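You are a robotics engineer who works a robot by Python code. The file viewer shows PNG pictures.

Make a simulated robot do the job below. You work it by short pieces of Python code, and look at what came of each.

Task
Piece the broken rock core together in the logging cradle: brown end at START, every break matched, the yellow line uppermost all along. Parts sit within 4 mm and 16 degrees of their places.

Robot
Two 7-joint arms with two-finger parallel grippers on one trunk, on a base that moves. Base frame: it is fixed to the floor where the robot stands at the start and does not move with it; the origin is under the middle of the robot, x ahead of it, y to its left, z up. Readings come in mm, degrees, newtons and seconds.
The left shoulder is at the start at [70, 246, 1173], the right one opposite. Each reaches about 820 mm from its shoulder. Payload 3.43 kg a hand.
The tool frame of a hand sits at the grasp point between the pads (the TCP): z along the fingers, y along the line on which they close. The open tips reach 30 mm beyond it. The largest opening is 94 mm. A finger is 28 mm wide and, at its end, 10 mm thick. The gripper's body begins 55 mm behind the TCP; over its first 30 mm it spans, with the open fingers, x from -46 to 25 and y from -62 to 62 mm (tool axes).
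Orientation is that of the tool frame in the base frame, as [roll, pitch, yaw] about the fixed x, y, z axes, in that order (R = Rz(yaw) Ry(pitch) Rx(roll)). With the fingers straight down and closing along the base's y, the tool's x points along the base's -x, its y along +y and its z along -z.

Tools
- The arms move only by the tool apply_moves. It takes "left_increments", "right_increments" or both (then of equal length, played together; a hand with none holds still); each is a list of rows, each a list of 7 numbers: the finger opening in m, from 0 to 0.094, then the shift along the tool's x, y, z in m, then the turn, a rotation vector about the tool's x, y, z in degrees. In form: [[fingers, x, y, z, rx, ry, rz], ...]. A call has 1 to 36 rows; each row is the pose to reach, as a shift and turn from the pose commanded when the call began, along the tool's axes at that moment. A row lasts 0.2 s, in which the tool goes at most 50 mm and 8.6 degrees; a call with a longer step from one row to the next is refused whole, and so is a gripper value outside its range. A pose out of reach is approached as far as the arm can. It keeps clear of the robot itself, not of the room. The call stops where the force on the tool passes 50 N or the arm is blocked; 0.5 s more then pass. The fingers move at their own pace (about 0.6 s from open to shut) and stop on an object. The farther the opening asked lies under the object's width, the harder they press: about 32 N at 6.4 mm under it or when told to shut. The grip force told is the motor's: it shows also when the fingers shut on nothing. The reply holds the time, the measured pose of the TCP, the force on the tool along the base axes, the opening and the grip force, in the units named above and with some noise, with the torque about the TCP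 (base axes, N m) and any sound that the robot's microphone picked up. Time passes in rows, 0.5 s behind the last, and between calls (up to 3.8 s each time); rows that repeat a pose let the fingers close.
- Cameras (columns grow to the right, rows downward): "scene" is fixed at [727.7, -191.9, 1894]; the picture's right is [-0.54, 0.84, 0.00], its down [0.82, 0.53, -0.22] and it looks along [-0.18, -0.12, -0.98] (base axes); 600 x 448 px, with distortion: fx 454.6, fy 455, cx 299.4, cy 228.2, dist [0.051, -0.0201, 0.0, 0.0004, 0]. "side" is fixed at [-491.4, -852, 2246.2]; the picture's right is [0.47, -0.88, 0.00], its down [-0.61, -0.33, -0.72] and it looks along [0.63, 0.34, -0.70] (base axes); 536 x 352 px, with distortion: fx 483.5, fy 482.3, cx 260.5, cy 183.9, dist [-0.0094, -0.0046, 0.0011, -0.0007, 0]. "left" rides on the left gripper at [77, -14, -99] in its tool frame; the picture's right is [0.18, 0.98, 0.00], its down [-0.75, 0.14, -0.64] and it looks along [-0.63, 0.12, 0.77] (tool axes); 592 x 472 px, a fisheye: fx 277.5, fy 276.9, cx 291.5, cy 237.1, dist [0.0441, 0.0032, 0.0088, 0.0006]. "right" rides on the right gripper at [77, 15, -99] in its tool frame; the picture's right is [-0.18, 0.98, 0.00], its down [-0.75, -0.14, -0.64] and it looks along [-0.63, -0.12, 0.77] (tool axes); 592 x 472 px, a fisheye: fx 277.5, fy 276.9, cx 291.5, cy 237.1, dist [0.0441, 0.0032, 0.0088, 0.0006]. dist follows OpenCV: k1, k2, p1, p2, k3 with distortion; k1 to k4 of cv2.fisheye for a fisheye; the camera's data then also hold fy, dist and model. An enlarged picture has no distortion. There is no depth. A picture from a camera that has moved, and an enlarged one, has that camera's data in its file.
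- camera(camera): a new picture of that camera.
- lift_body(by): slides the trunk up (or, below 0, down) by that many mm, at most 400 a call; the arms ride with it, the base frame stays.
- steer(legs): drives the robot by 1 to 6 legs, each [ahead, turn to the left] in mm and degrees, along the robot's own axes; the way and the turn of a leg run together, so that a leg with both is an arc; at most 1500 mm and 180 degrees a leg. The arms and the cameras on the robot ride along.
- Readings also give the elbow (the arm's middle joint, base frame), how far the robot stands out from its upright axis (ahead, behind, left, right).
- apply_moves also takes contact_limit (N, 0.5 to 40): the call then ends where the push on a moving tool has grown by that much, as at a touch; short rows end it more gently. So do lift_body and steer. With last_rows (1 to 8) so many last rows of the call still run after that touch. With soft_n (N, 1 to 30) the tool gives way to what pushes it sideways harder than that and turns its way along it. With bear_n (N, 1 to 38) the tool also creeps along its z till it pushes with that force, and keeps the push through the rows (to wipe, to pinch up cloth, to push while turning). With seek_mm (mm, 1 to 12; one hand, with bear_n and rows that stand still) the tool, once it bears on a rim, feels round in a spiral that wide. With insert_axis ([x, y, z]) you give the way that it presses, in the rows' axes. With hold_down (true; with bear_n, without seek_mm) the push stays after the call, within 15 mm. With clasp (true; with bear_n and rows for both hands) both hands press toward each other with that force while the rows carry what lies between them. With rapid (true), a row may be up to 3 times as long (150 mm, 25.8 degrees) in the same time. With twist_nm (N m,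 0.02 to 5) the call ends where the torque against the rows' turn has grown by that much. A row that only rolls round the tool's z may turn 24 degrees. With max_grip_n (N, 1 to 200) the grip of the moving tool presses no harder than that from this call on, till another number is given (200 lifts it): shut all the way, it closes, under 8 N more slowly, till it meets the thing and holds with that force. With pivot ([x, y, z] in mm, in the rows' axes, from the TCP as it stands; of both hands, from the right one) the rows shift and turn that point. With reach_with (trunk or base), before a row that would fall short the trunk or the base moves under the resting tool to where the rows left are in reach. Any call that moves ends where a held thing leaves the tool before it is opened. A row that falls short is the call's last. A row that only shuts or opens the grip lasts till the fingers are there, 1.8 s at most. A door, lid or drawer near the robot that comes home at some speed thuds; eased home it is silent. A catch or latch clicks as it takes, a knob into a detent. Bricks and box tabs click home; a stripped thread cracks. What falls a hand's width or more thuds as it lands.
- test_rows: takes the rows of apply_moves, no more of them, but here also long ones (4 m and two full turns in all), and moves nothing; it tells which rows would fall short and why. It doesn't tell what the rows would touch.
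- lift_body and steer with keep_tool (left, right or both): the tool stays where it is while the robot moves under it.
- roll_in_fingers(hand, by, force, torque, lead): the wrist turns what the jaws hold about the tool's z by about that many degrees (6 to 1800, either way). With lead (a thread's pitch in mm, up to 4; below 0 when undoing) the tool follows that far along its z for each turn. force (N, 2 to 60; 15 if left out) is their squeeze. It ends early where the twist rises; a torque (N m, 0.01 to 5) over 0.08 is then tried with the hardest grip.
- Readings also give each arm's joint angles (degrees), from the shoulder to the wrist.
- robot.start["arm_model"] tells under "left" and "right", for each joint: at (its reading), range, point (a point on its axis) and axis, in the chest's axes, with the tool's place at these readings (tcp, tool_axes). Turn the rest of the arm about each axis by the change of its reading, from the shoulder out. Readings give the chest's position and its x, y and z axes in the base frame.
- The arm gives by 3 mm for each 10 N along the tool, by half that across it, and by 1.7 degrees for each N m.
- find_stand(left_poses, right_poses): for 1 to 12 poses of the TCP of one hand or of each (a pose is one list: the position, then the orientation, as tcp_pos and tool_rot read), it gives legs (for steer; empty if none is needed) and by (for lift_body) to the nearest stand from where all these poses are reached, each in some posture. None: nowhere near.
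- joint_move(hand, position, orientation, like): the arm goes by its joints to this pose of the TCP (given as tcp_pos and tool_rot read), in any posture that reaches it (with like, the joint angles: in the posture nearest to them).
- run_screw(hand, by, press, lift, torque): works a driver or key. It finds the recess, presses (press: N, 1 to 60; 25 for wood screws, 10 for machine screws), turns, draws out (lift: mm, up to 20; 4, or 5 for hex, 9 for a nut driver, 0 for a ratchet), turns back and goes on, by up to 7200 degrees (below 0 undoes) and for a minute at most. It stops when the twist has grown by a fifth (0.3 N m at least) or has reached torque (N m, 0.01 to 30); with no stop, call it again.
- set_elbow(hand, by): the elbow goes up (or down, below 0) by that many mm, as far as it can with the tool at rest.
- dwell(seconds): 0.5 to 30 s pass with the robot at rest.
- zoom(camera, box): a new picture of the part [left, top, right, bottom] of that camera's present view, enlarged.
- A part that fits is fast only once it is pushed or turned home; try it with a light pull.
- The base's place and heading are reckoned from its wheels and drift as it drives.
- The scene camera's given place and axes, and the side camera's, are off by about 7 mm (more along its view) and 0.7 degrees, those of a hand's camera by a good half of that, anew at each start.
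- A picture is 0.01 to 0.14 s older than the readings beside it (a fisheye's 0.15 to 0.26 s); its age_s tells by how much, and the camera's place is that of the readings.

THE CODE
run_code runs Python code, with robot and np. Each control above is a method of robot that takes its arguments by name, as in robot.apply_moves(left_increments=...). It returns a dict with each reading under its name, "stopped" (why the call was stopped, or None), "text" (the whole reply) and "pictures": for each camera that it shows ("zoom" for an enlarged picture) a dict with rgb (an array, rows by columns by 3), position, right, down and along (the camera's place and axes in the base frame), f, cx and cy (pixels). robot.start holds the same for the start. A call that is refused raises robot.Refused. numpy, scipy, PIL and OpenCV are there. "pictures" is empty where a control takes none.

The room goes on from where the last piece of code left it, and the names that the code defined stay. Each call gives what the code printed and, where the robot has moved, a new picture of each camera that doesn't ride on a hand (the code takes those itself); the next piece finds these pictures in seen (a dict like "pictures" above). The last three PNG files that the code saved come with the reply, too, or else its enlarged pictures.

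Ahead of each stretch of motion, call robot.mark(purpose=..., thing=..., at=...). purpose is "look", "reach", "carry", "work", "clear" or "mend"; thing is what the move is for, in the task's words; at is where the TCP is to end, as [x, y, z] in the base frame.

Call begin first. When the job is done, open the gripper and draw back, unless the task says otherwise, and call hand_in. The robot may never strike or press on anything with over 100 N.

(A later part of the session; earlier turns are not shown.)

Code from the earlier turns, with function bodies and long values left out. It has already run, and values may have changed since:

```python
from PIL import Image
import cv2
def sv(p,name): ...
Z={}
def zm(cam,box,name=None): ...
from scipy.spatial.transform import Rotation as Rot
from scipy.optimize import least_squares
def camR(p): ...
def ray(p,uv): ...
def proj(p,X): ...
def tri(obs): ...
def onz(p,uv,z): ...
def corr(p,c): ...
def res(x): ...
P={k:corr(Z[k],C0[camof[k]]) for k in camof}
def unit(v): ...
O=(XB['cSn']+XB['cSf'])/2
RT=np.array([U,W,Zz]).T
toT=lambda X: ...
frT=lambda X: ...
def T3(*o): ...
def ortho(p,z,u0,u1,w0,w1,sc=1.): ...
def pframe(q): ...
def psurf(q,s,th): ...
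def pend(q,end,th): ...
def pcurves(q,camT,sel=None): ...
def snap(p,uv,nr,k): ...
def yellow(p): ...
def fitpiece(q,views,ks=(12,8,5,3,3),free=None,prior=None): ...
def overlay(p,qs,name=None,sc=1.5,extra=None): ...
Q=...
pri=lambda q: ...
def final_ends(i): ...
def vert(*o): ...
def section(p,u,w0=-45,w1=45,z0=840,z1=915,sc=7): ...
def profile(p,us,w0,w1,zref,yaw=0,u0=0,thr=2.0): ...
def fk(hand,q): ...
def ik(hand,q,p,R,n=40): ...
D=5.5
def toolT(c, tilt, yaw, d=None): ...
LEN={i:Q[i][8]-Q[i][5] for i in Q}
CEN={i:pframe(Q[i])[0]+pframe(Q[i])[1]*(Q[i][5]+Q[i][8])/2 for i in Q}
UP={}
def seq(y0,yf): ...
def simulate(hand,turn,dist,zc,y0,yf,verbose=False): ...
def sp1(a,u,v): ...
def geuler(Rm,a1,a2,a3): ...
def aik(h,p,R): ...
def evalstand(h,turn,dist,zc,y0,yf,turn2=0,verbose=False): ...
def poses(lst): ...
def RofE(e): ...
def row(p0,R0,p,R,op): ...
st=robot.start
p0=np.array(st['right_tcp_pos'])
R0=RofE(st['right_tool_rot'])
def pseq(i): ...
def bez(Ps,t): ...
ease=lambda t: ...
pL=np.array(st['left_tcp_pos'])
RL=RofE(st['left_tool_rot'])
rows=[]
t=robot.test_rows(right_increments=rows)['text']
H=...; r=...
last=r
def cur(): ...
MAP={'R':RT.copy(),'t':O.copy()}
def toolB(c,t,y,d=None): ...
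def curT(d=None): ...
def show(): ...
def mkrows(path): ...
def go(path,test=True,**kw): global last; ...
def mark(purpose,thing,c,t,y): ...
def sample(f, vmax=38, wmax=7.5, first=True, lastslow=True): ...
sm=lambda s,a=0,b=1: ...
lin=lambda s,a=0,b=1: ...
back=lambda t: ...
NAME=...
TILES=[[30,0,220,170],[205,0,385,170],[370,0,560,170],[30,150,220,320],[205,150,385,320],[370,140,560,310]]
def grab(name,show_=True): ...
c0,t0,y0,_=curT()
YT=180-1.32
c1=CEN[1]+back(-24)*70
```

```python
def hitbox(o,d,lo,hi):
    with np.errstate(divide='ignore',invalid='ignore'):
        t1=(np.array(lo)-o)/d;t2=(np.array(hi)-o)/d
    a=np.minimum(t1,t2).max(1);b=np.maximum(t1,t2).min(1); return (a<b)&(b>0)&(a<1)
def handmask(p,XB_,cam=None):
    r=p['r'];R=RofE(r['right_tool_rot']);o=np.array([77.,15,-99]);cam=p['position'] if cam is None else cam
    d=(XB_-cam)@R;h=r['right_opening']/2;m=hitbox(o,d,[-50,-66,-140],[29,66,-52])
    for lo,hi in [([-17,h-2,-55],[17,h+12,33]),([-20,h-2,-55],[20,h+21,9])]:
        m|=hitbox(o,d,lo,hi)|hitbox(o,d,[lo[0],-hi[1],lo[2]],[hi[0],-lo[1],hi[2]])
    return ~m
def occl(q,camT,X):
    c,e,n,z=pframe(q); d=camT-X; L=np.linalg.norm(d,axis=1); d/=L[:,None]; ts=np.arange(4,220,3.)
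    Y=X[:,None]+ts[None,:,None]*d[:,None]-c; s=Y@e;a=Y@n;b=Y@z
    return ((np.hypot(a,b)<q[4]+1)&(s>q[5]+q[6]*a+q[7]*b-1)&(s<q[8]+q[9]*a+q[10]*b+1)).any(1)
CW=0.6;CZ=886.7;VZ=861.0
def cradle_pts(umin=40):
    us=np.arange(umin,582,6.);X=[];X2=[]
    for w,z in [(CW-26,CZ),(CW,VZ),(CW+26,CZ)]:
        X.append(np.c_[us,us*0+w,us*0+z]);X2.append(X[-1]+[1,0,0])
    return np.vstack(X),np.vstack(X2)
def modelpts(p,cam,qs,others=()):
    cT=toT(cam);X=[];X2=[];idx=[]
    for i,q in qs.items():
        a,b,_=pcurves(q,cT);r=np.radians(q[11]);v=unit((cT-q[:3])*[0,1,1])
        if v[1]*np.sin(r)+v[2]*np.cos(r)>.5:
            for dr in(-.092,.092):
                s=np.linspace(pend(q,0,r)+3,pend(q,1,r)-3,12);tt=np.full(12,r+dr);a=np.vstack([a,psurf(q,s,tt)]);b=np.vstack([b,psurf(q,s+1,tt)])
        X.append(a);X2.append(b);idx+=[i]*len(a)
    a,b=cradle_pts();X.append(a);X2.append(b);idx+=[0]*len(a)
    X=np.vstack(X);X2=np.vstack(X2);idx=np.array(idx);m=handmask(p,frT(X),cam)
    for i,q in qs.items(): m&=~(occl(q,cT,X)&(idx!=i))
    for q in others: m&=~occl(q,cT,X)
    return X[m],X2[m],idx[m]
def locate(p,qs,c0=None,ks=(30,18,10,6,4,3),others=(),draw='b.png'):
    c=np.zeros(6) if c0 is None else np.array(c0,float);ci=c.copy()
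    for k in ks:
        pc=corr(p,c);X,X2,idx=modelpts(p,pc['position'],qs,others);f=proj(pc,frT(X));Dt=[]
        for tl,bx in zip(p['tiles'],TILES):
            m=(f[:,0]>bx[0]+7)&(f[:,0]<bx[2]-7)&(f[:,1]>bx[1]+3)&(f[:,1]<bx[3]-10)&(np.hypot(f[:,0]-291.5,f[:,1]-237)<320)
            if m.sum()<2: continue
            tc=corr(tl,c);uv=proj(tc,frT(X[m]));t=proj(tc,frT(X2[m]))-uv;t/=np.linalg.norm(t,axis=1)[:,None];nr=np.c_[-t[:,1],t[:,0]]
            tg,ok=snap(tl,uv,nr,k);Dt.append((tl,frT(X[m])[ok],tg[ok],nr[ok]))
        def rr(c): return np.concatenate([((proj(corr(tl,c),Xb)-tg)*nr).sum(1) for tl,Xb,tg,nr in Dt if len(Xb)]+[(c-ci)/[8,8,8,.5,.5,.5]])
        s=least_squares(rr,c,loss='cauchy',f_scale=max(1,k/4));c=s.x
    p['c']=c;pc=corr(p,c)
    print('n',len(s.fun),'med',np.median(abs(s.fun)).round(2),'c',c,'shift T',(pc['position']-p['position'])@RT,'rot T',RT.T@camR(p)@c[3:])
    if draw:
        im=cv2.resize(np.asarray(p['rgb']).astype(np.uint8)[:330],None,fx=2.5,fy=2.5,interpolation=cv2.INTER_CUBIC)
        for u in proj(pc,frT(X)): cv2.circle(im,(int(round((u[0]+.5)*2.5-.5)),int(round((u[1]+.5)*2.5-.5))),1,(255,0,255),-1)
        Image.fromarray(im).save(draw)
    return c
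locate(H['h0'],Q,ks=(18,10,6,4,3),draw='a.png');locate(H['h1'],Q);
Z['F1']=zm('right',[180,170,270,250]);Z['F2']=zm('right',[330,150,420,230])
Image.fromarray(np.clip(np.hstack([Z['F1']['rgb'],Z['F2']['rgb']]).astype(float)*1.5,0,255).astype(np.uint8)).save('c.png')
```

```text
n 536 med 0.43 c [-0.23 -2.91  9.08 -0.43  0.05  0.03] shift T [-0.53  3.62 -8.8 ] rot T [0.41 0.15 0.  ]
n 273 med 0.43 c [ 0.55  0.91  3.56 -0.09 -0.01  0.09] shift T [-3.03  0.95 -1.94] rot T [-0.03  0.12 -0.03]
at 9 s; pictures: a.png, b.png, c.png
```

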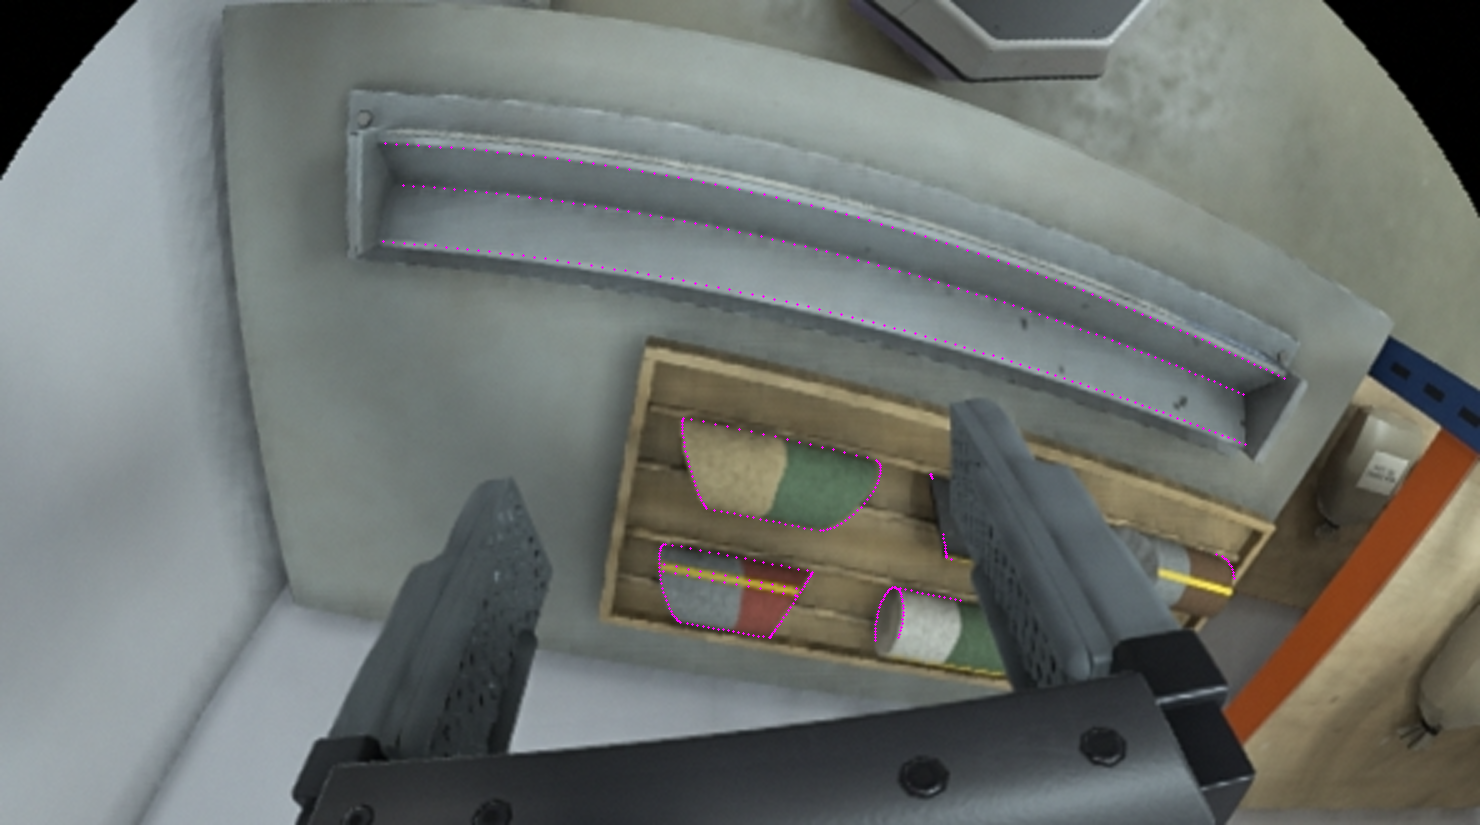

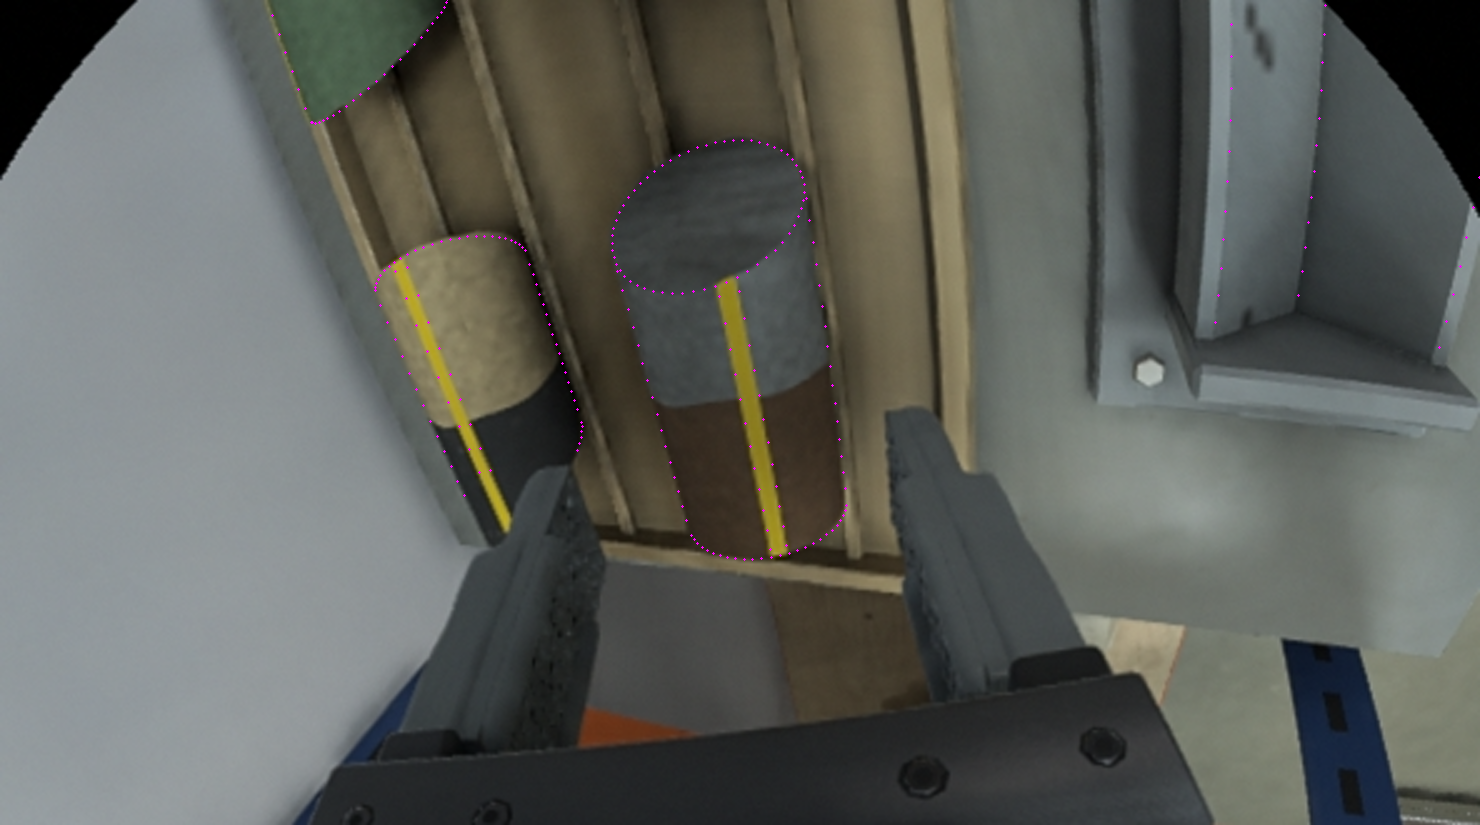

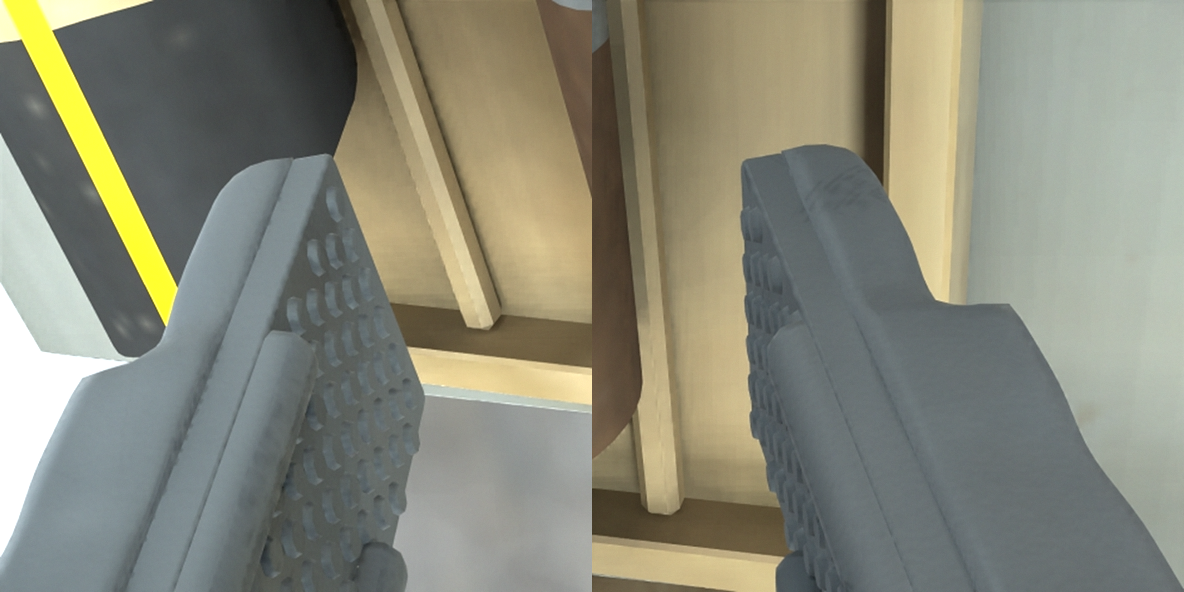

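```python
print(H['h0']['position'],H['h0']['along'].tolist(),H['h0']['tiles'][0]['position'])
def onw(p,uv,w):
    o,d=ray(p,uv);o=toT(o);d=d@RT;return o+d*(w-o[1])/d[1]
print('12.1',onw(P['L2'],(162,177),-30.6),'12.3',onw(P['R1'],(335,66),-30.6),'12.4',onw(P['R1'],(124,27),-30.6),'12.5',onw(P['R2'],(326,297),-30.6))
def intool(p,r):
    R=RofE(r['right_tool_rot']);q=dict(p);q['position']=(np.array(p['position'])-r['right_tcp_pos'])@R
    for k in('right','down','along'): q[k]=np.array(p[k])@R
    return q
a=intool(Z['F1'],last);print(a['position'],a['along'].tolist());b=intool(Z['RF1'],st);print(b['position'],b['along'].tolist())
def ony(p,uv,y):
    o,d=ray(p,uv);return o+d*(y-o[1])/d[1]
for k,r_,uv,y in [('F1',last,(332,153),-33.5),('F1',last,(424,392),-33.5),('F2',last,(741+0-592,160),33.5),('F2',last,(754-592,435),33.5),('RF1',st,(409,64),-47.5),('RF1',st,(474,206),-47.5),('RF2',st,(74,124),47.5),('RF2',st,(71,272),47.5)]:
    p=intool(Z[k],r_);print(k,'on y',ony(p,uv,y),'on z30',onz(p,uv,30))
```

```text
[ 387.7 -440.8 1252.2] [0.6352, -0.1205, -0.7629] [ 387.7 -440.8 1252.2]
12.1 [139.99 -30.6  874.85] 12.3 [341.2  -30.6  876.55] 12.4 [442.51 -30.6  878.87] 12.5 [542.92 -30.6  877.06]
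[ 77.05  13.9  -98.13] [-0.6301071519041124, -0.11627723169893882, 0.7678444976085453]
[  76.6    14.53 -100.03] [-0.6304532850003388, -0.12040286582300307, 0.7669015160591937]
F1 on y [ 10.7  -33.5   34.75] on z30 [ 13.07 -31.8   30.  ]
F1 on y [-16.7  -33.5   35.25] on z30 [-13.01 -31.63  30.  ]
F2 on y [16.19 33.5  24.12] on z30 [13.27 34.44 30.  ]
F2 on y [-10.36  33.5   23.01] on z30 [-15.41  34.63  30.  ]
RF1 on y [ 10.31 -47.5   31.82] on z30 [ 11.22 -46.65  30.  ]
RF1 on y [-17.12 -47.5   32.18] on z30 [-15.57 -46.48  30.  ]
RF2 on y [14.43 47.5  24.8 ] on z30 [11.84 48.87 30.  ]
RF2 on y [-12.02  47.5   23.98] on z30 [-16.32  49.1   30.  ]
at 9 s; pictures: none, as the robot has not moved
```

```python
pn=np.array([77,14.6,-99.]);Rn=Rot.from_matrix([camR(intool(Z['F1'],last)),camR(intool(Z['RF1'],st)),camR(intool(H['h0'],H['h0']['r']))]).mean().as_matrix();print(Rn.T.tolist())
def nomcam(p):
    q=dict(p);q['position']=pn;q['right'],q['down'],q['along']=Rn.T;return q
pts=np.array([onz(nomcam(Z[k]),uv,30) for k,uv in [('F1',(332,153)),('F1',(424,392)),('F2',(149,160)),('F2',(162,435)),('RF1',(409,64)),('RF1',(474,206)),('RF2',(74,124)),('RF2',(71,272))]])
print(pts,pts.mean(0));pe=pn-(pts.mean(0)-[0,0,30])
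def tool_from_cam(p,mount):
    R=camR(p)@Rn.T;return np.array(p['position'])-R@mount,R
def cur():
    return tool_from_cam(robot.camera(camera='right')['pictures']['right'],pn)
def truetool(p):
    x,R=tool_from_cam(corr(p,p['c']),pe);return toT(x),RT.T@R
def offs(p):
    x,R=truetool(p);xr,Rr=tool_from_cam(p,pn);return toT(xr+Rr[:,2]*25)-(x+R[:,2]*25)
def setoff(o): MAP['t']=O+RT@np.array(o,float)
print('offset reading-true',offs(H['h1']));setoff(offs(H['h1']));show()
def tilesof(p):
    o=[]
    for tl,bx in zip(p['tiles'],TILES):
        t=corr(tl,p['c'])
        if 'mask' not in tl:
            yy,xx=np.mgrid[0:592:4,0:592:4];d=np.stack([(xx.ravel()+2-tl['cx'])/tl['f'],(yy.ravel()+2-tl['cy'])/tl['f'],np.ones(xx.size)],1);d/=np.linalg.norm(d,axis=1)[:,None]
            Xb=p['position']+300*d@camR(p).T;f=proj(p,Xb)
            m=handmask(p,Xb)&(f[:,0]>bx[0]+7)&(f[:,0]<bx[2]-7)&(f[:,1]>bx[1]+3)&(f[:,1]<bx[3]-10)
            tl['mask']=np.kron(m.reshape(xx.shape),np.ones((4,4)))>0
        t['mask']=tl['mask'];o.append(t)
    return o
T1=tilesof(H['h1'])
for i,v in ((1,[P['C'],T1[1],T1[4]]),(4,[P['C'],T1[0],T1[1],T1[3],T1[4]])):
    print(Q[i]);print(*fitpiece(Q[i],v,ks=(8,5,3,3)))
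print(truetool(H['h1']))
```

```text
[[-0.18493260756565527, 0.9827510837602681, 0.00048788009399841625], [-0.7537725438606301, -0.1415251985862847, -0.6417145551465911], [-0.6305766272078612, -0.11904169661564568, 0.7669434083985773]]
[[ 12.46 -31.89  30.  ]
 [-13.85 -31.76  30.  ]
 [ 12.65  34.87  30.  ]
 [-16.24  35.03  30.  ]
 [ 12.14 -45.85  30.  ]
 [-14.43 -45.67  30.  ]
 [ 12.72  48.89  30.  ]
 [-15.23  49.13  30.  ]] [-1.22  1.6  30.  ]
offset reading-true [4.48 0.49 2.44]
t 8.9 stop None | c [ 15.5  124.18 935.07] tilt -23.7 yaw 178.6 pitch -0.2 | F(T) [-0.54 -0.01 -0.7 ] M [ 0.02 -0.03 -0.02] open 66.1 grip 0.0 
  q [71.1, 37.6, 105.8, 103.1, -88.6, -116.3, 33.1] elbow [ 350.  -17. 1101.] chest [160.4, -0.6, 1173.8] []
[ 20.   148.41 875.    -1.32  25.9  -48.08  -0.    -0.01  47.39   0.1   -0.57 -30.18]
[ 20.   148.3  875.17  -1.22  25.86 -48.21   0.    -0.01  47.4    0.1   -0.58 -30.03] 0.047742500987103684
[ 20.   245.72 875.    -1.32  25.9  -39.83  -0.39  -0.54  43.37  -0.34   0.45 -14.97]
[ 20.   245.28 874.33  -1.12  26.41 -39.59  -0.42  -0.51  44.09  -0.33   0.42 -13.8 ] 0.47750458611559987
(array([ 15.47, 114.36, 957.52]), array([[ 1.  , -0.03,  0.  ],
       [-0.02, -0.92,  0.4 ],
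       [-0.01, -0.4 , -0.92]]))
at 9 s; pictures: none, as the robot has not moved
```

```python
c0,t0,y0,_=curT()
path=[(bez([c0,CEN[1]+back(-24)*45,CEN[1]+back(-24)*22,CEN[1]],s),-24,YT,66) for s in (.15,.42,.7,.88,.97,1)]
go(path)
p=grab('g1',False);locate(p,Q,c0=H['h1']['c'],ks=(18,10,6,4,3));print(offs(p))
```

```text
t 10.4 stop None | c [ 18.76 146.21 878.76] tilt -24.0 yaw 178.9 pitch 0.2 | F(T) [ 1.9  -1.16  7.4 ] M [-0.23 -0.13  0.01] open 65.7 grip 0.0 
  q [65.5, 36.8, 104.6, 96.8, -99.4, -105.7, 24.6] elbow [ 345.  -24. 1077.] chest [158.3, 0.1, 1173.2] []
n 202 med 0.51 c [ 1.31 -1.87  6.38 -0.33 -0.21  0.02] shift T [-2.89  1.79 -5.86] rot T [ 0.21  0.33 -0.02]
[ 4.74 -0.78  5.8 ]
at 10 s; pictures: scene, side, b.png
```

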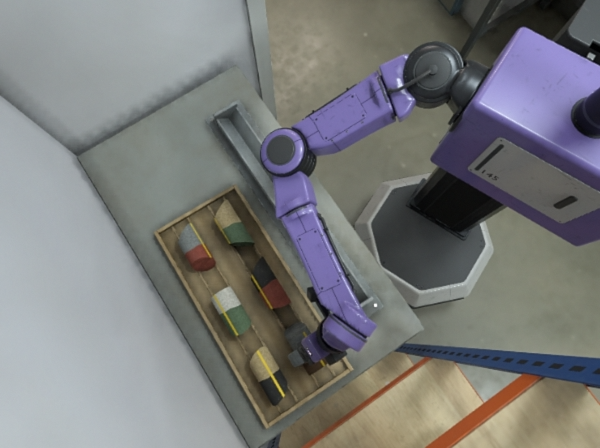

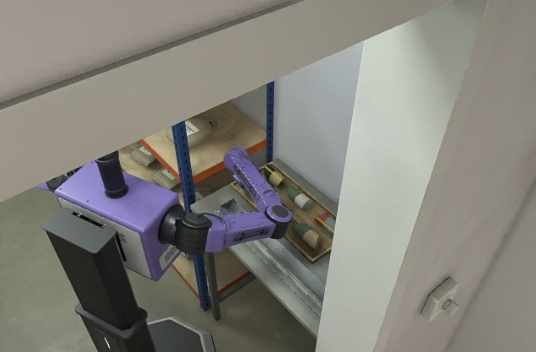

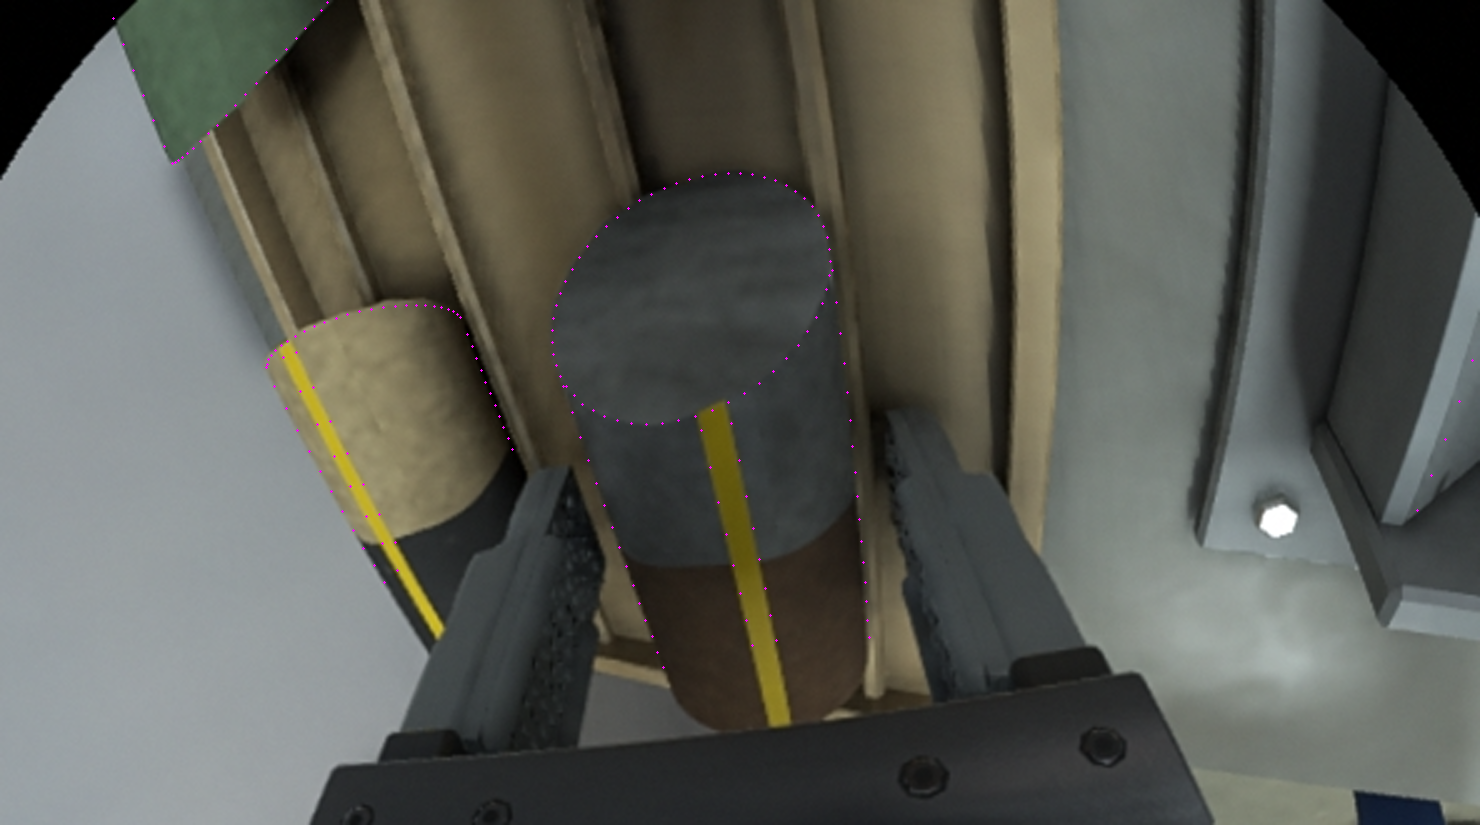

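```python
print(last['text']);print(H['g1']['age_s'],H['g1']['position'])
p=grab('g1b',False);print(p['age_s'],p['position']);locate(p,Q,c0=H['g1']['c'],ks=(18,10,6,4,3));print(offs(p));x,R=truetool(p);print('true c',x+R[:,2]*24.5)
Z['F3']=zm('right',[180,170,270,250]);Z['F4']=zm('right',[330,140,420,220])
Image.fromarray(np.clip(np.hstack([Z['F3']['rgb'],Z['F4']['rgb']]).astype(float)*1.8,0,255).astype(np.uint8)).save('c.png')
Z['D5']=zm('side',[225,160,300,210],'a.png')
```

```text
t: 10.4
left_tcp_pos: [488.2, 399.9, 1138.7]
left_tool_rot: [-180.0, 0.1, 179.9]
left_contact_force: [0.7, 0.3, 0.4]
left_ft_torque: [-0.02, 0.03, 0.0]
left_opening: 94.1
left_finger_force: 0.1
left_joint angles: [134.8, 97.0, 76.9, 125.9, 0.0, -164.3, 108.0]
left_elbow: [235.2, 537.5, 1164.2]
right_tcp_pos: [733.3, -161.0, 902.6]
right_tool_rot: [-156.0, 0.5, -113.7]
right_contact_force: [-1.8, -1.3, 7.4]
right_ft_torque: [-0.03, 0.26, 0.01]
right_opening: 65.7
right_finger_force: 0.0
right_joint angles: [65.5, 36.8, 104.6, 96.8, -99.4, -105.7, 24.6]
right_elbow: [462.0, -395.5, 1077.3]
right joints allow a turn about the tool's z of: [150.0, -190.0]
trunk travel left (down, up): [-753.0, 87.0]
robot x, y, heading: [160.3, -0.9, 0.1]
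stands out: [627.0, 272.0, 603.0, 469.0]
chest position: [158.3, 0.1, 1173.2]
chest axes: [[1.0, -0.0014, 0.0013], [0.0014, 1.0, -0.0003], [-0.0013, 0.0003, 1.0]]
0.187 [ 654.8 -211.1  987.3]
0.187 [ 654.8 -211.1  987.3]
n 200 med 0.5 c [ 1.29 -1.88  6.36 -0.34 -0.2   0.03] shift T [-2.87  1.8  -5.85] rot T [ 0.2   0.34 -0.01]
[ 4.74 -0.76  5.79]
true c [ 18.5  147.47 875.41]
at 10 s; pictures: b.png, c.png, a.png
```

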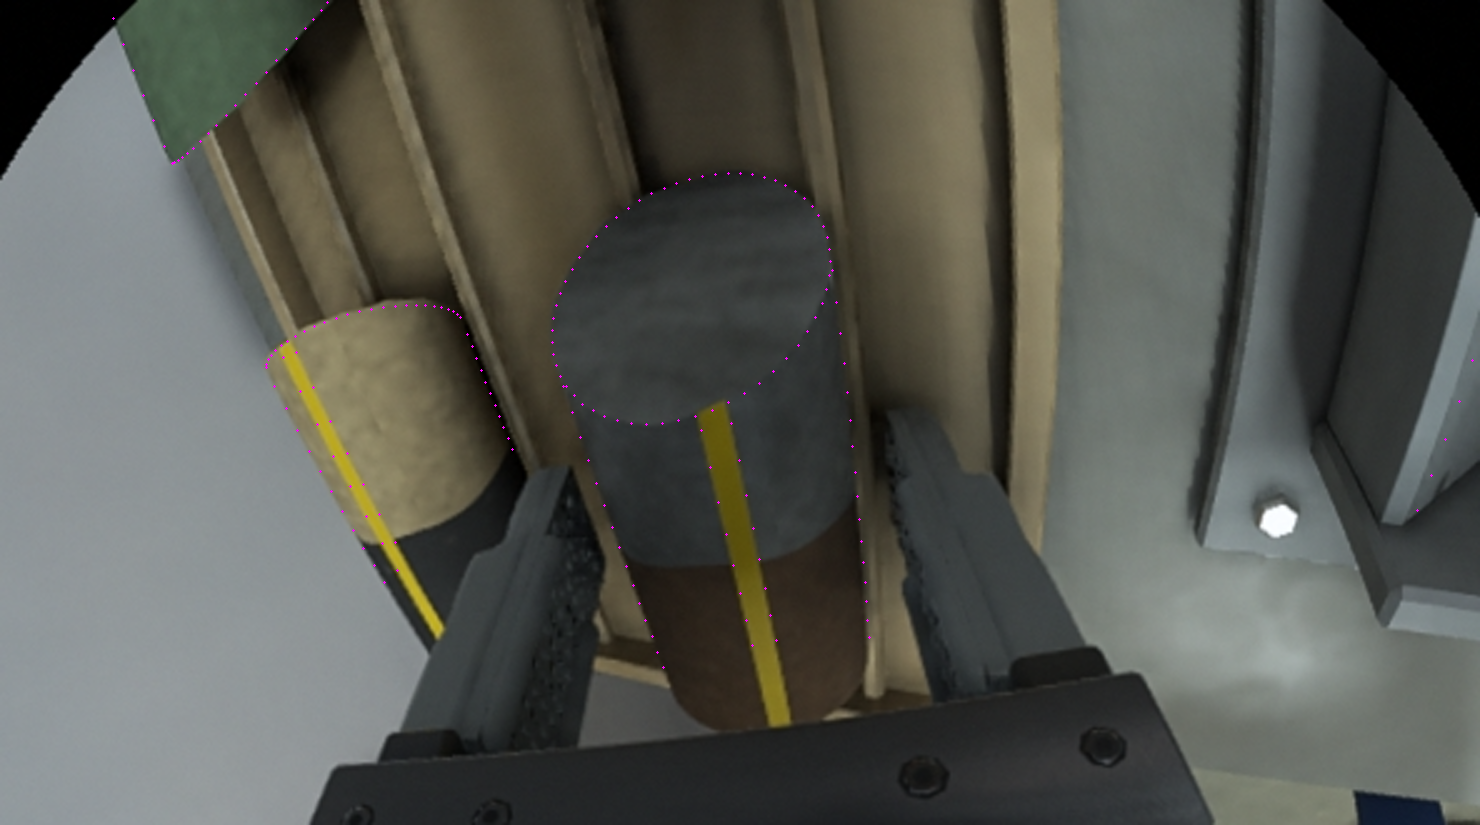

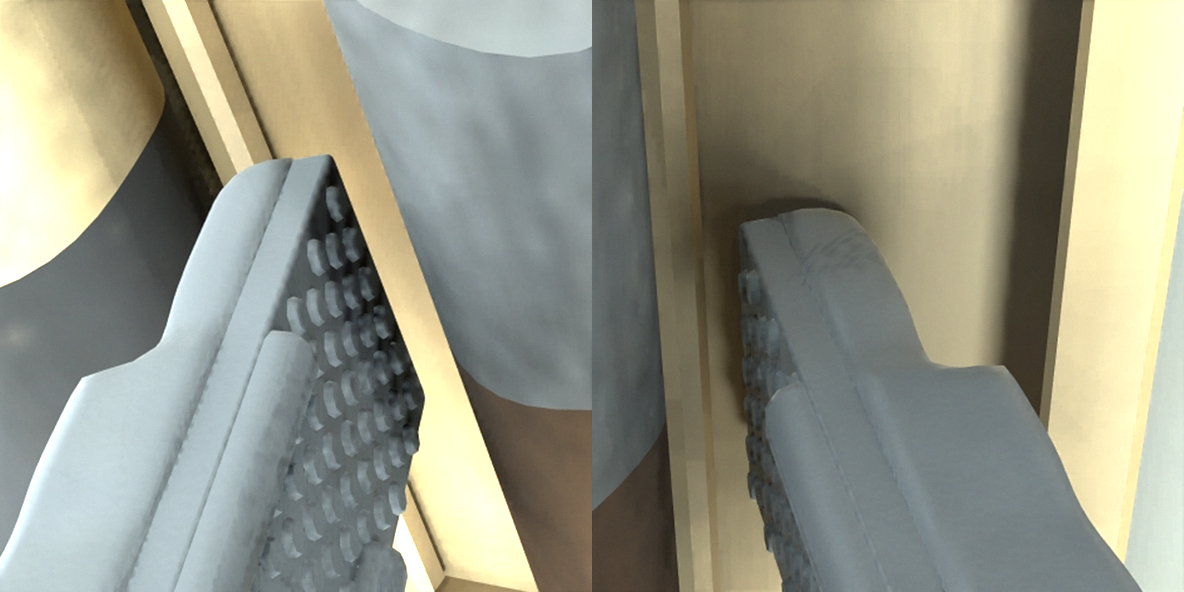

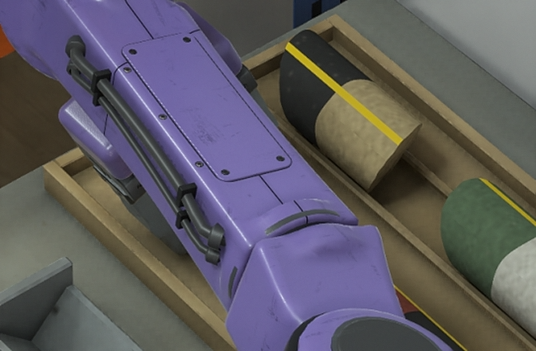

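```python
F4=corr(Z['F4'],H['g1b']['c']);F3=corr(Z['F3'],H['g1b']['c']);F2=corr(Z['F2'],H['h1']['c']);F1=corr(Z['F1'],H['h1']['c'])
print('F4',profile(F4,np.arange(38,46,.2),80,135,855,-1.32,20))
print('F2',profile(F2,np.arange(4,14,.2),80,135,855,-1.32,20))
print('T1',profile(tilesof(H['g1b'])[1],np.arange(92,104,.2),105,200,855,-1.32,20))
print('T0',profile(tilesof(H['g1b'])[0],np.arange(92,104,.2),200,290,855,-1.32,20))
print('finger outline on z30',[onz(nomcam(Z['F4']),uv,30)-(pn-pe) for uv in [(148,222),(195,211),(228,208),(258,213),(272,226)]])
```

```text
F4 (array([ 83.82, 981.45]), [(86.4, 145), (89.8, -4), (93.1, -114), (93.9, -83), (97.6, 35), (100.6, -2), (101.4, 3), (102.3, 2), (105.6, -8), (106.5, -6), (107.5, -8), (109.8, -6), (114.9, -2), (116.3, -2), (118.9, -3), (122.1, -3), (124.1, 24), (126.1, -25), (127.0, 3), (127.7, -25), (128.2, 11), (129.3, 2), (130.1, 2), (132.2, -65)])
F2 (array([  60.83, 1042.26]), [(81.8, -3), (83.1, -4), (84.0, 13), (86.1, 25), (87.0, 13), (88.8, -4), (89.7, -4), (93.8, -78), (94.5, -80), (96.9, 34), (101.1, 3), (106.8, -2), (108.5, -2), (112.3, -4), (115.0, -4), (117.8, -4), (122.6, -7), (124.0, 28), (126.1, -37), (127.9, -25), (129.2, 5), (130.5, -39)])
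T1 (array([ 83.82, 981.45]), [(105.4, -2), (107.3, -3), (109.0, -4), (112.2, -4), (115.6, -5), (122.6, -16), (124.0, 66), (126.0, -4), (129.1, -61), (130.1, -14), (130.8, 20), (135.5, -2), (139.8, -2), (161.9, -15), (163.4, -12), (165.2, 69), (167.7, 28), (170.8, 9), (171.3, -4), (172.3, 2), (177.0, 2), (197.9, 3)])
T0 (array([ 83.82, 981.45]), [(215.4, -14), (218.7, 3), (219.5, -3), (220.6, 63), (221.7, -6), (222.5, 2), (223.8, -9), (225.8, 2), (226.9, -25), (228.0, 3), (255.0, -9), (257.0, -11), (258.1, 10), (259.8, 2), (260.5, -2), (261.8, 50), (263.1, -7), (265.6, -4), (287.8, -4)])
finger outline on z30 [array([14.  , 33.38, 30.  ]), array([14.27, 37.39, 30.  ]), array([14.02, 40.18, 30.  ]), array([13.08, 42.72, 30.  ]), array([11.64, 43.92, 30.  ])]
at 10 s; pictures: none, as the robot has not moved
```

```python
last=robot.dwell(seconds=0.5);show()
p=grab('g1c',False);print(p['age_s'],p['position']);locate(p,Q,c0=H['g1']['c'],ks=(30,18,10,6,4,3));print(offs(p));x,R=truetool(p);print('true c',x+R[:,2]*24.5)
```

```text
t 10.9 stop None | c [ 18.44 146.3  878.31] tilt -23.8 yaw 179.0 pitch 0.0 | F(T) [ 0.72 -0.68  6.9 ] M [-0.26 -0.14 -0.01] open 65.7 grip 0.0 
  q [65.6, 36.7, 104.6, 96.7, -99.1, -105.9, 24.6] elbow [ 345.  -24. 1077.] chest [158.6, 0.1, 1173.1] []
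0.195 [ 655.3 -210.6  987.2]
n 200 med 0.49 c [ 1.2  -2.13  6.04 -0.42 -0.18  0.02] shift T [-2.44  1.77 -5.77] rot T [0.21 0.41 0.03]
[ 4.49 -0.68  5.62]
true c [ 18.43 147.46 875.13]
at 11 s; pictures: scene, side, b.png
```

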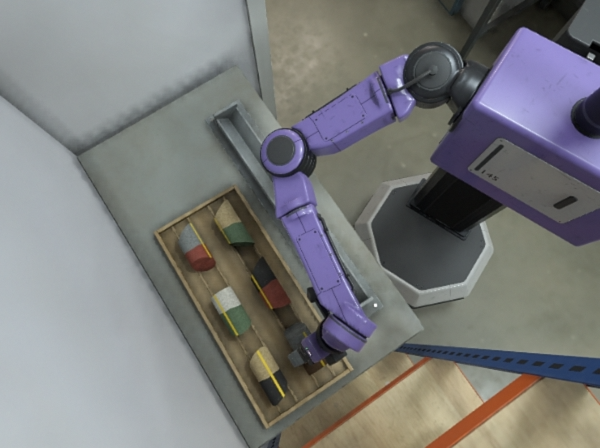

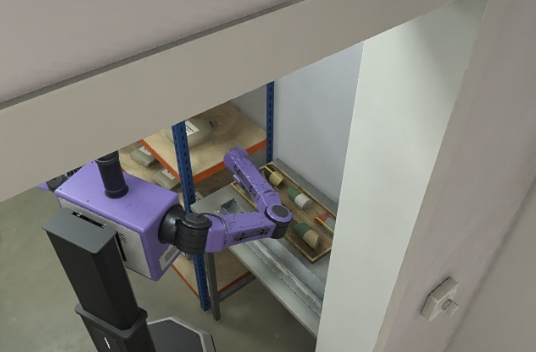

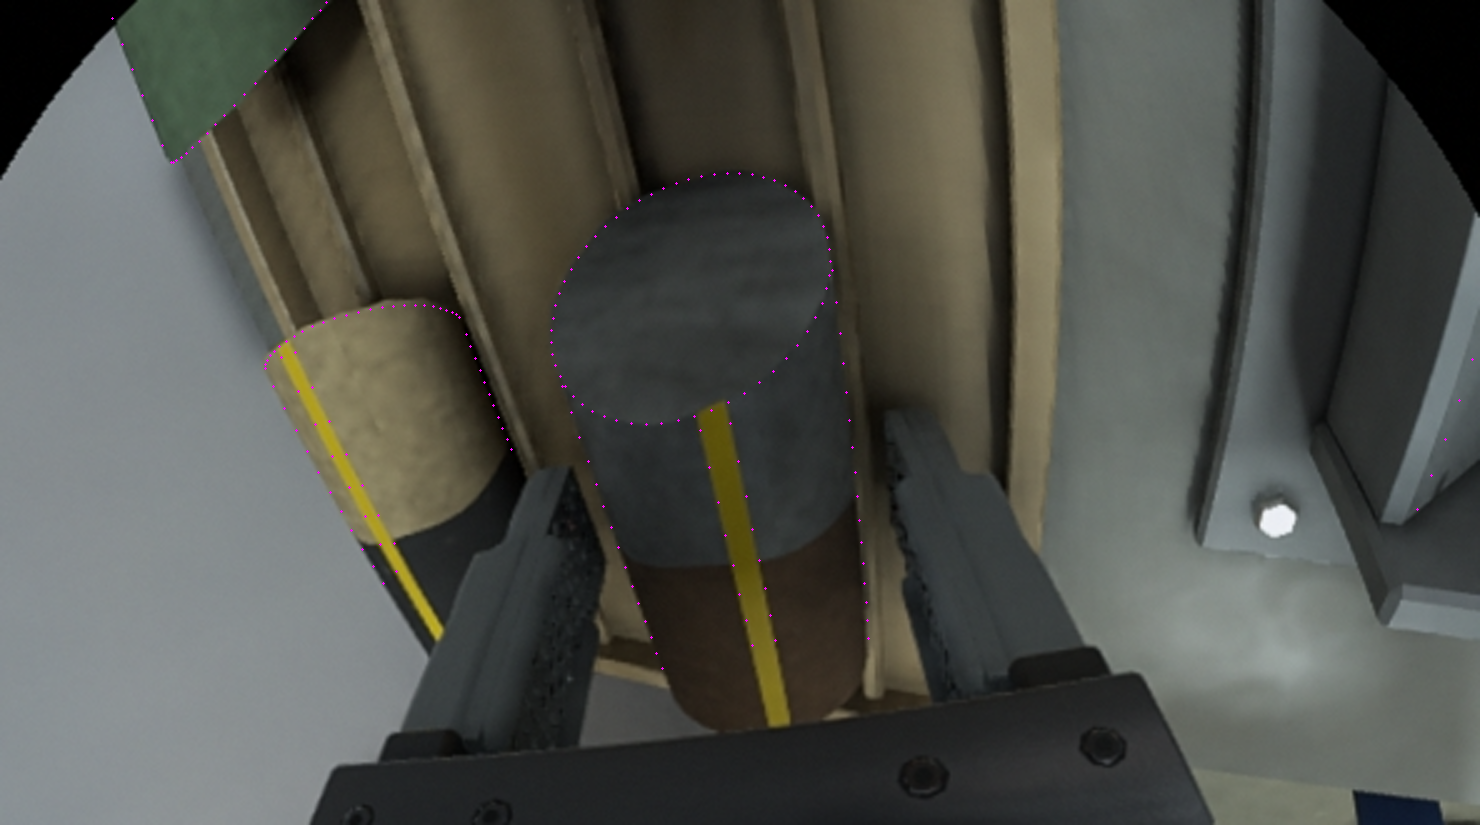

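```python
CMD=toolB(CEN[1],-24,YT)
def mkrows(path): return [row(*CMD,*toolB(c,t,y),op) for c,t,y,op in path]
def go(path,test=True,**kw):
    global last,CMD,CT
    rows=mkrows(path)
    if test:
        t=robot.test_rows(right_increments=rows)['text']
        if 'every row' not in t: raise RuntimeError(t)
    last=robot.apply_moves(right_increments=rows,**kw)
    if last['stopped'] is None: CMD=toolB(*path[-1][:3]);CT=(np.array(path[-1][0],float),path[-1][1],path[-1][2])
    else: CMD=cur();CT=curT()[:3]
    show();print('  meas-cmd',curT()[0]-CT[0]);return last
setoff([4.5,-0.6,5.6]);D=4.7
go([(CEN[1],-24,YT,62),(CEN[1],-24,YT,58)])
p=grab('g1d',False);locate(p,Q,c0=H['g1c']['c'],ks=(18,10,6,4,3),draw=None);print(offs(p));x,R=truetool(p);print('true c',x+R[:,2]*(30-D))
```

```text
t 11.7 stop None | c [ 17.3  147.01 875.5 ] tilt -24.1 yaw 179.0 pitch 0.1 | F(T) [ 0.31 -0.74  1.6 ] M [-0.03 -0.   -0.01] open 58.0 grip 0.1 
  q [65.8, 37.0, 104.4, 97.2, -99.3, -105.9, 25.0] elbow [ 350.  -30. 1077.] chest [159.7, 0.3, 1171.6] []
  meas-cmd [-2.36 -1.4   0.5 ]
n 203 med 0.47 c [ 1.47 -3.43  5.67 -0.51 -0.38 -0.05] shift T [-1.29  1.54 -6.48] rot T [ 0.42  0.48 -0.01]
[ 3.41 -0.91  6.  ]
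true c [ 18.38 147.32 875.11]
at 12 s; pictures: scene, side, 109_zoom.png, 110_zoom.png, 111_zoom.png
```

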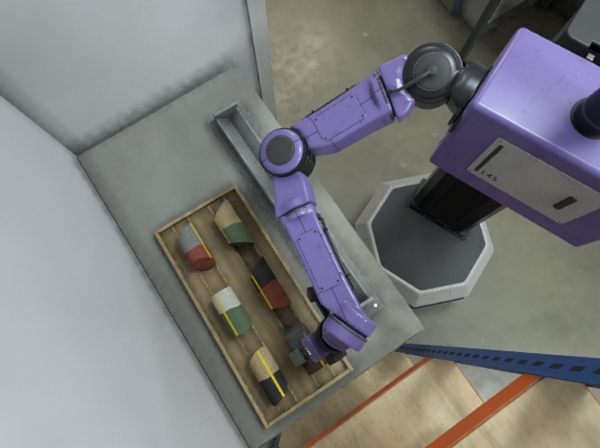

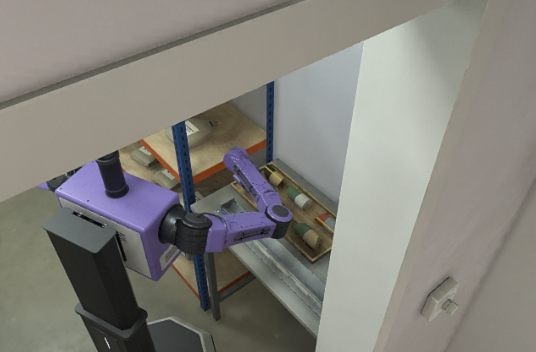

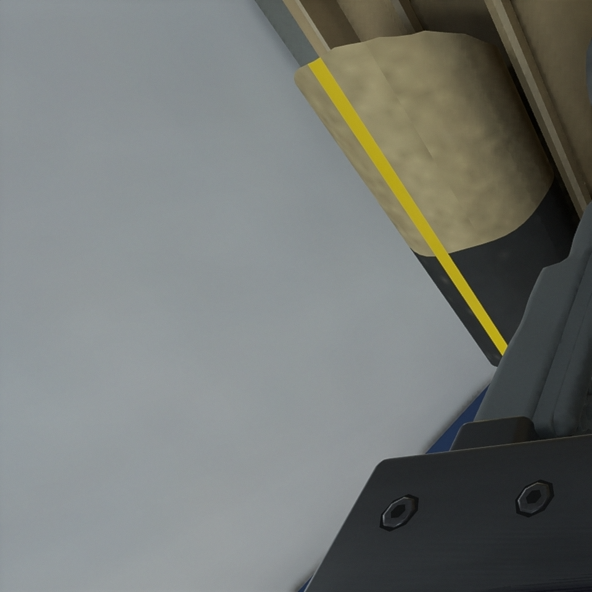

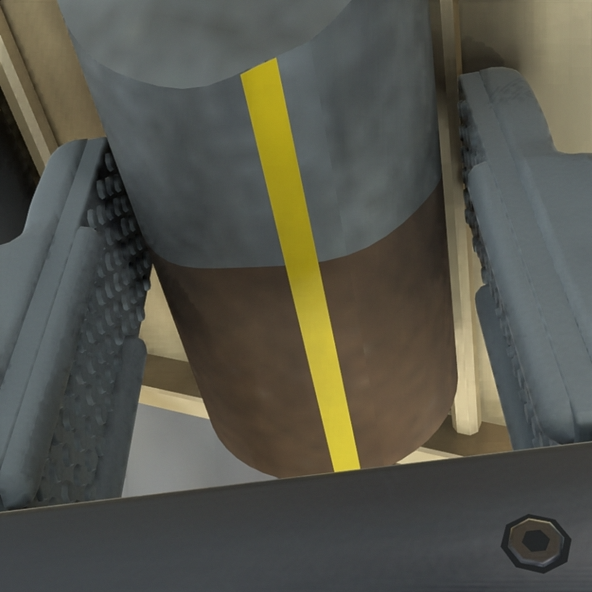

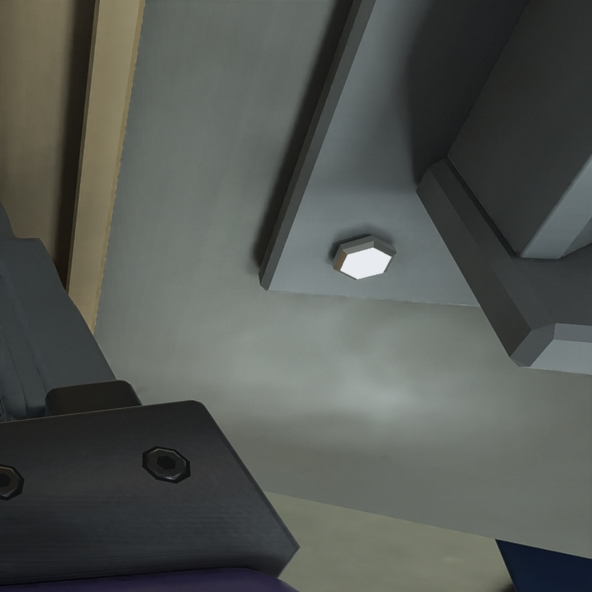

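```python
def fithand(p,i,q0=None):
    # piece i as held, described in a level virtual tool frame at c=(0,0,1000), yaw 180
    x,R=toolT([0,0,1000],0,180);xt,Rt=tool_from_cam(p,pn);p2=dict(p);p2.setdefault('c',np.zeros(6));vs=[]
    for t in [tilesof(p2)[k] for k in (1,4)]+[dict(p)]:
        t['position']=frT(x+R@pe);t['right'],t['down'],t['along']=(RT@R@Rn).T;vs.append(t)
    return vs
def rolled(q,roll):
    q=np.array(q,float);r=np.radians(q[11]-roll)
    for k in (6,9): a,b=q[k:k+2];q[k]=a*np.cos(r)-b*np.sin(r);q[k+1]=a*np.sin(r)+b*np.cos(r)
    q[11]=roll;return q
def placed(i,c,roll,yaw=0,flip=False):
    q=rolled(Q0[i],-roll if flip else roll);q[:3]=c;q[3]=yaw;q[5]=-LEN[i]/2;q[8]=LEN[i]/2
    if flip: q[[6,7,9,10]]=q[9],-q[10],q[6],-q[7];q[11]=roll
    return q
Q0={i:Q[i].copy() for i in Q}
def inhand(p,i,roll,name='a.png'):
    vs=fithand(p,i);q0=placed(i,[0,0,1000],roll)
    q,e=fitpiece(q0,vs[:2],ks=(24,14,8,5,3),free=[0,1,2,3,9,10,11],prior=lambda q:np.r_[(q[9:11]-rolled(q0,q[11])[9:11])/.005])
    print('in hand: du %.1f dw %.1f dz %.1f yaw %.1f roll %.1f'%(q[0],q[1],q[2]-1000,q[3],q[11]),'res',round(e,2))
    if name: Image.fromarray(overlay(vs[2],[q],sc=2)[:680]).save(name)
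    return q
c=CEN[1]+[.5,.8,-.2]
go([(c,-24,YT,0)])
p=grab('c1',False);qh=inhand(p,1,-6)
```

```text
t 12.7 stop None | c [ 18.91 148.1  875.93] tilt -23.9 yaw 179.1 pitch 0.1 | F(T) [-0.61 -1.12 -0.4 ] M [-0.06 -0.   -0.03] open 50.6 grip 32.4 
  q [65.9, 37.0, 104.4, 97.0, -99.0, -105.8, 24.6] elbow [ 349.  -26. 1081.] chest [159.6, 0.6, 1171.6] []
  meas-cmd [-1.24 -1.11  1.13]
in hand: du 1.1 dw 0.3 dz 0.4 yaw 0.2 roll -5.7 res 0.48
at 13 s; pictures: scene, side, a.png
```

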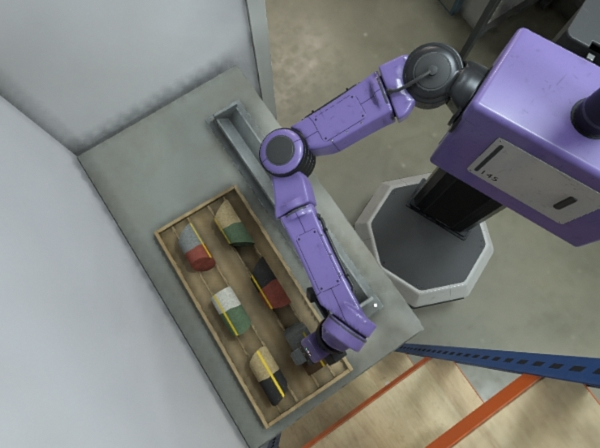

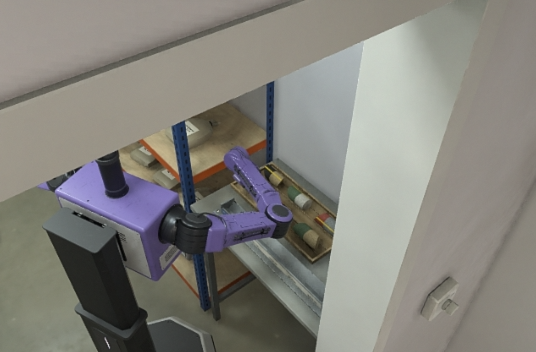

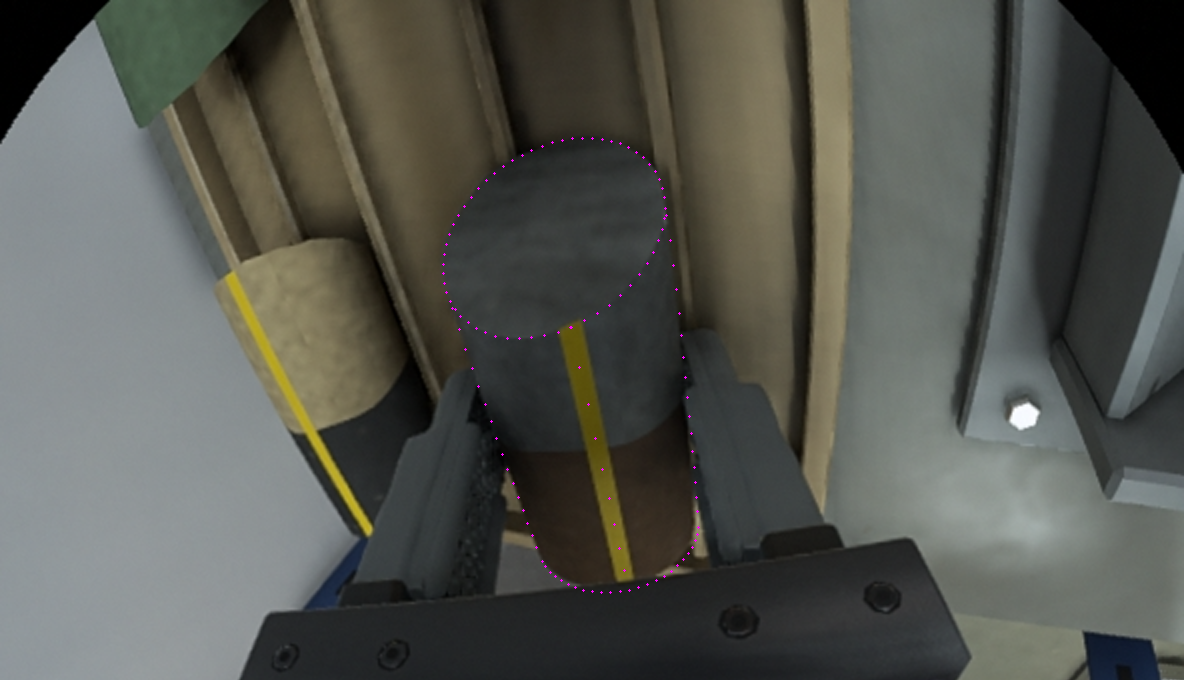

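```python
ZC=897.4
mark('carry',NAME[1],[UP[1],CW,ZC],5,180)
c0=CT[0]
go([(c0+[0,-.15*h,h],-24+h*.1,YT,0) for h in (2,7,12,14)])
p=grab('c1b',False);qh=inhand(p,1,-6)
```

```text
t 14.1 stop None | c [ 19.37 146.94 888.15] tilt -22.7 yaw 178.9 pitch -0.1 | F(T) [ 0.36  0.69 -4.6 ] M [-0.04 -0.02  0.02] open 50.6 grip 31.9 
  q [67.7, 37.2, 104.6, 97.4, -95.4, -107.9, 25.4] elbow [ 350.  -23. 1085.] chest [160.0, -0.4, 1172.6] []
  meas-cmd [-0.79 -0.17 -0.65]
in hand: du 1.2 dw 0.2 dz 0.4 yaw 0.3 roll -5.6 res 0.48
at 14 s; pictures: scene, side, a.png
```

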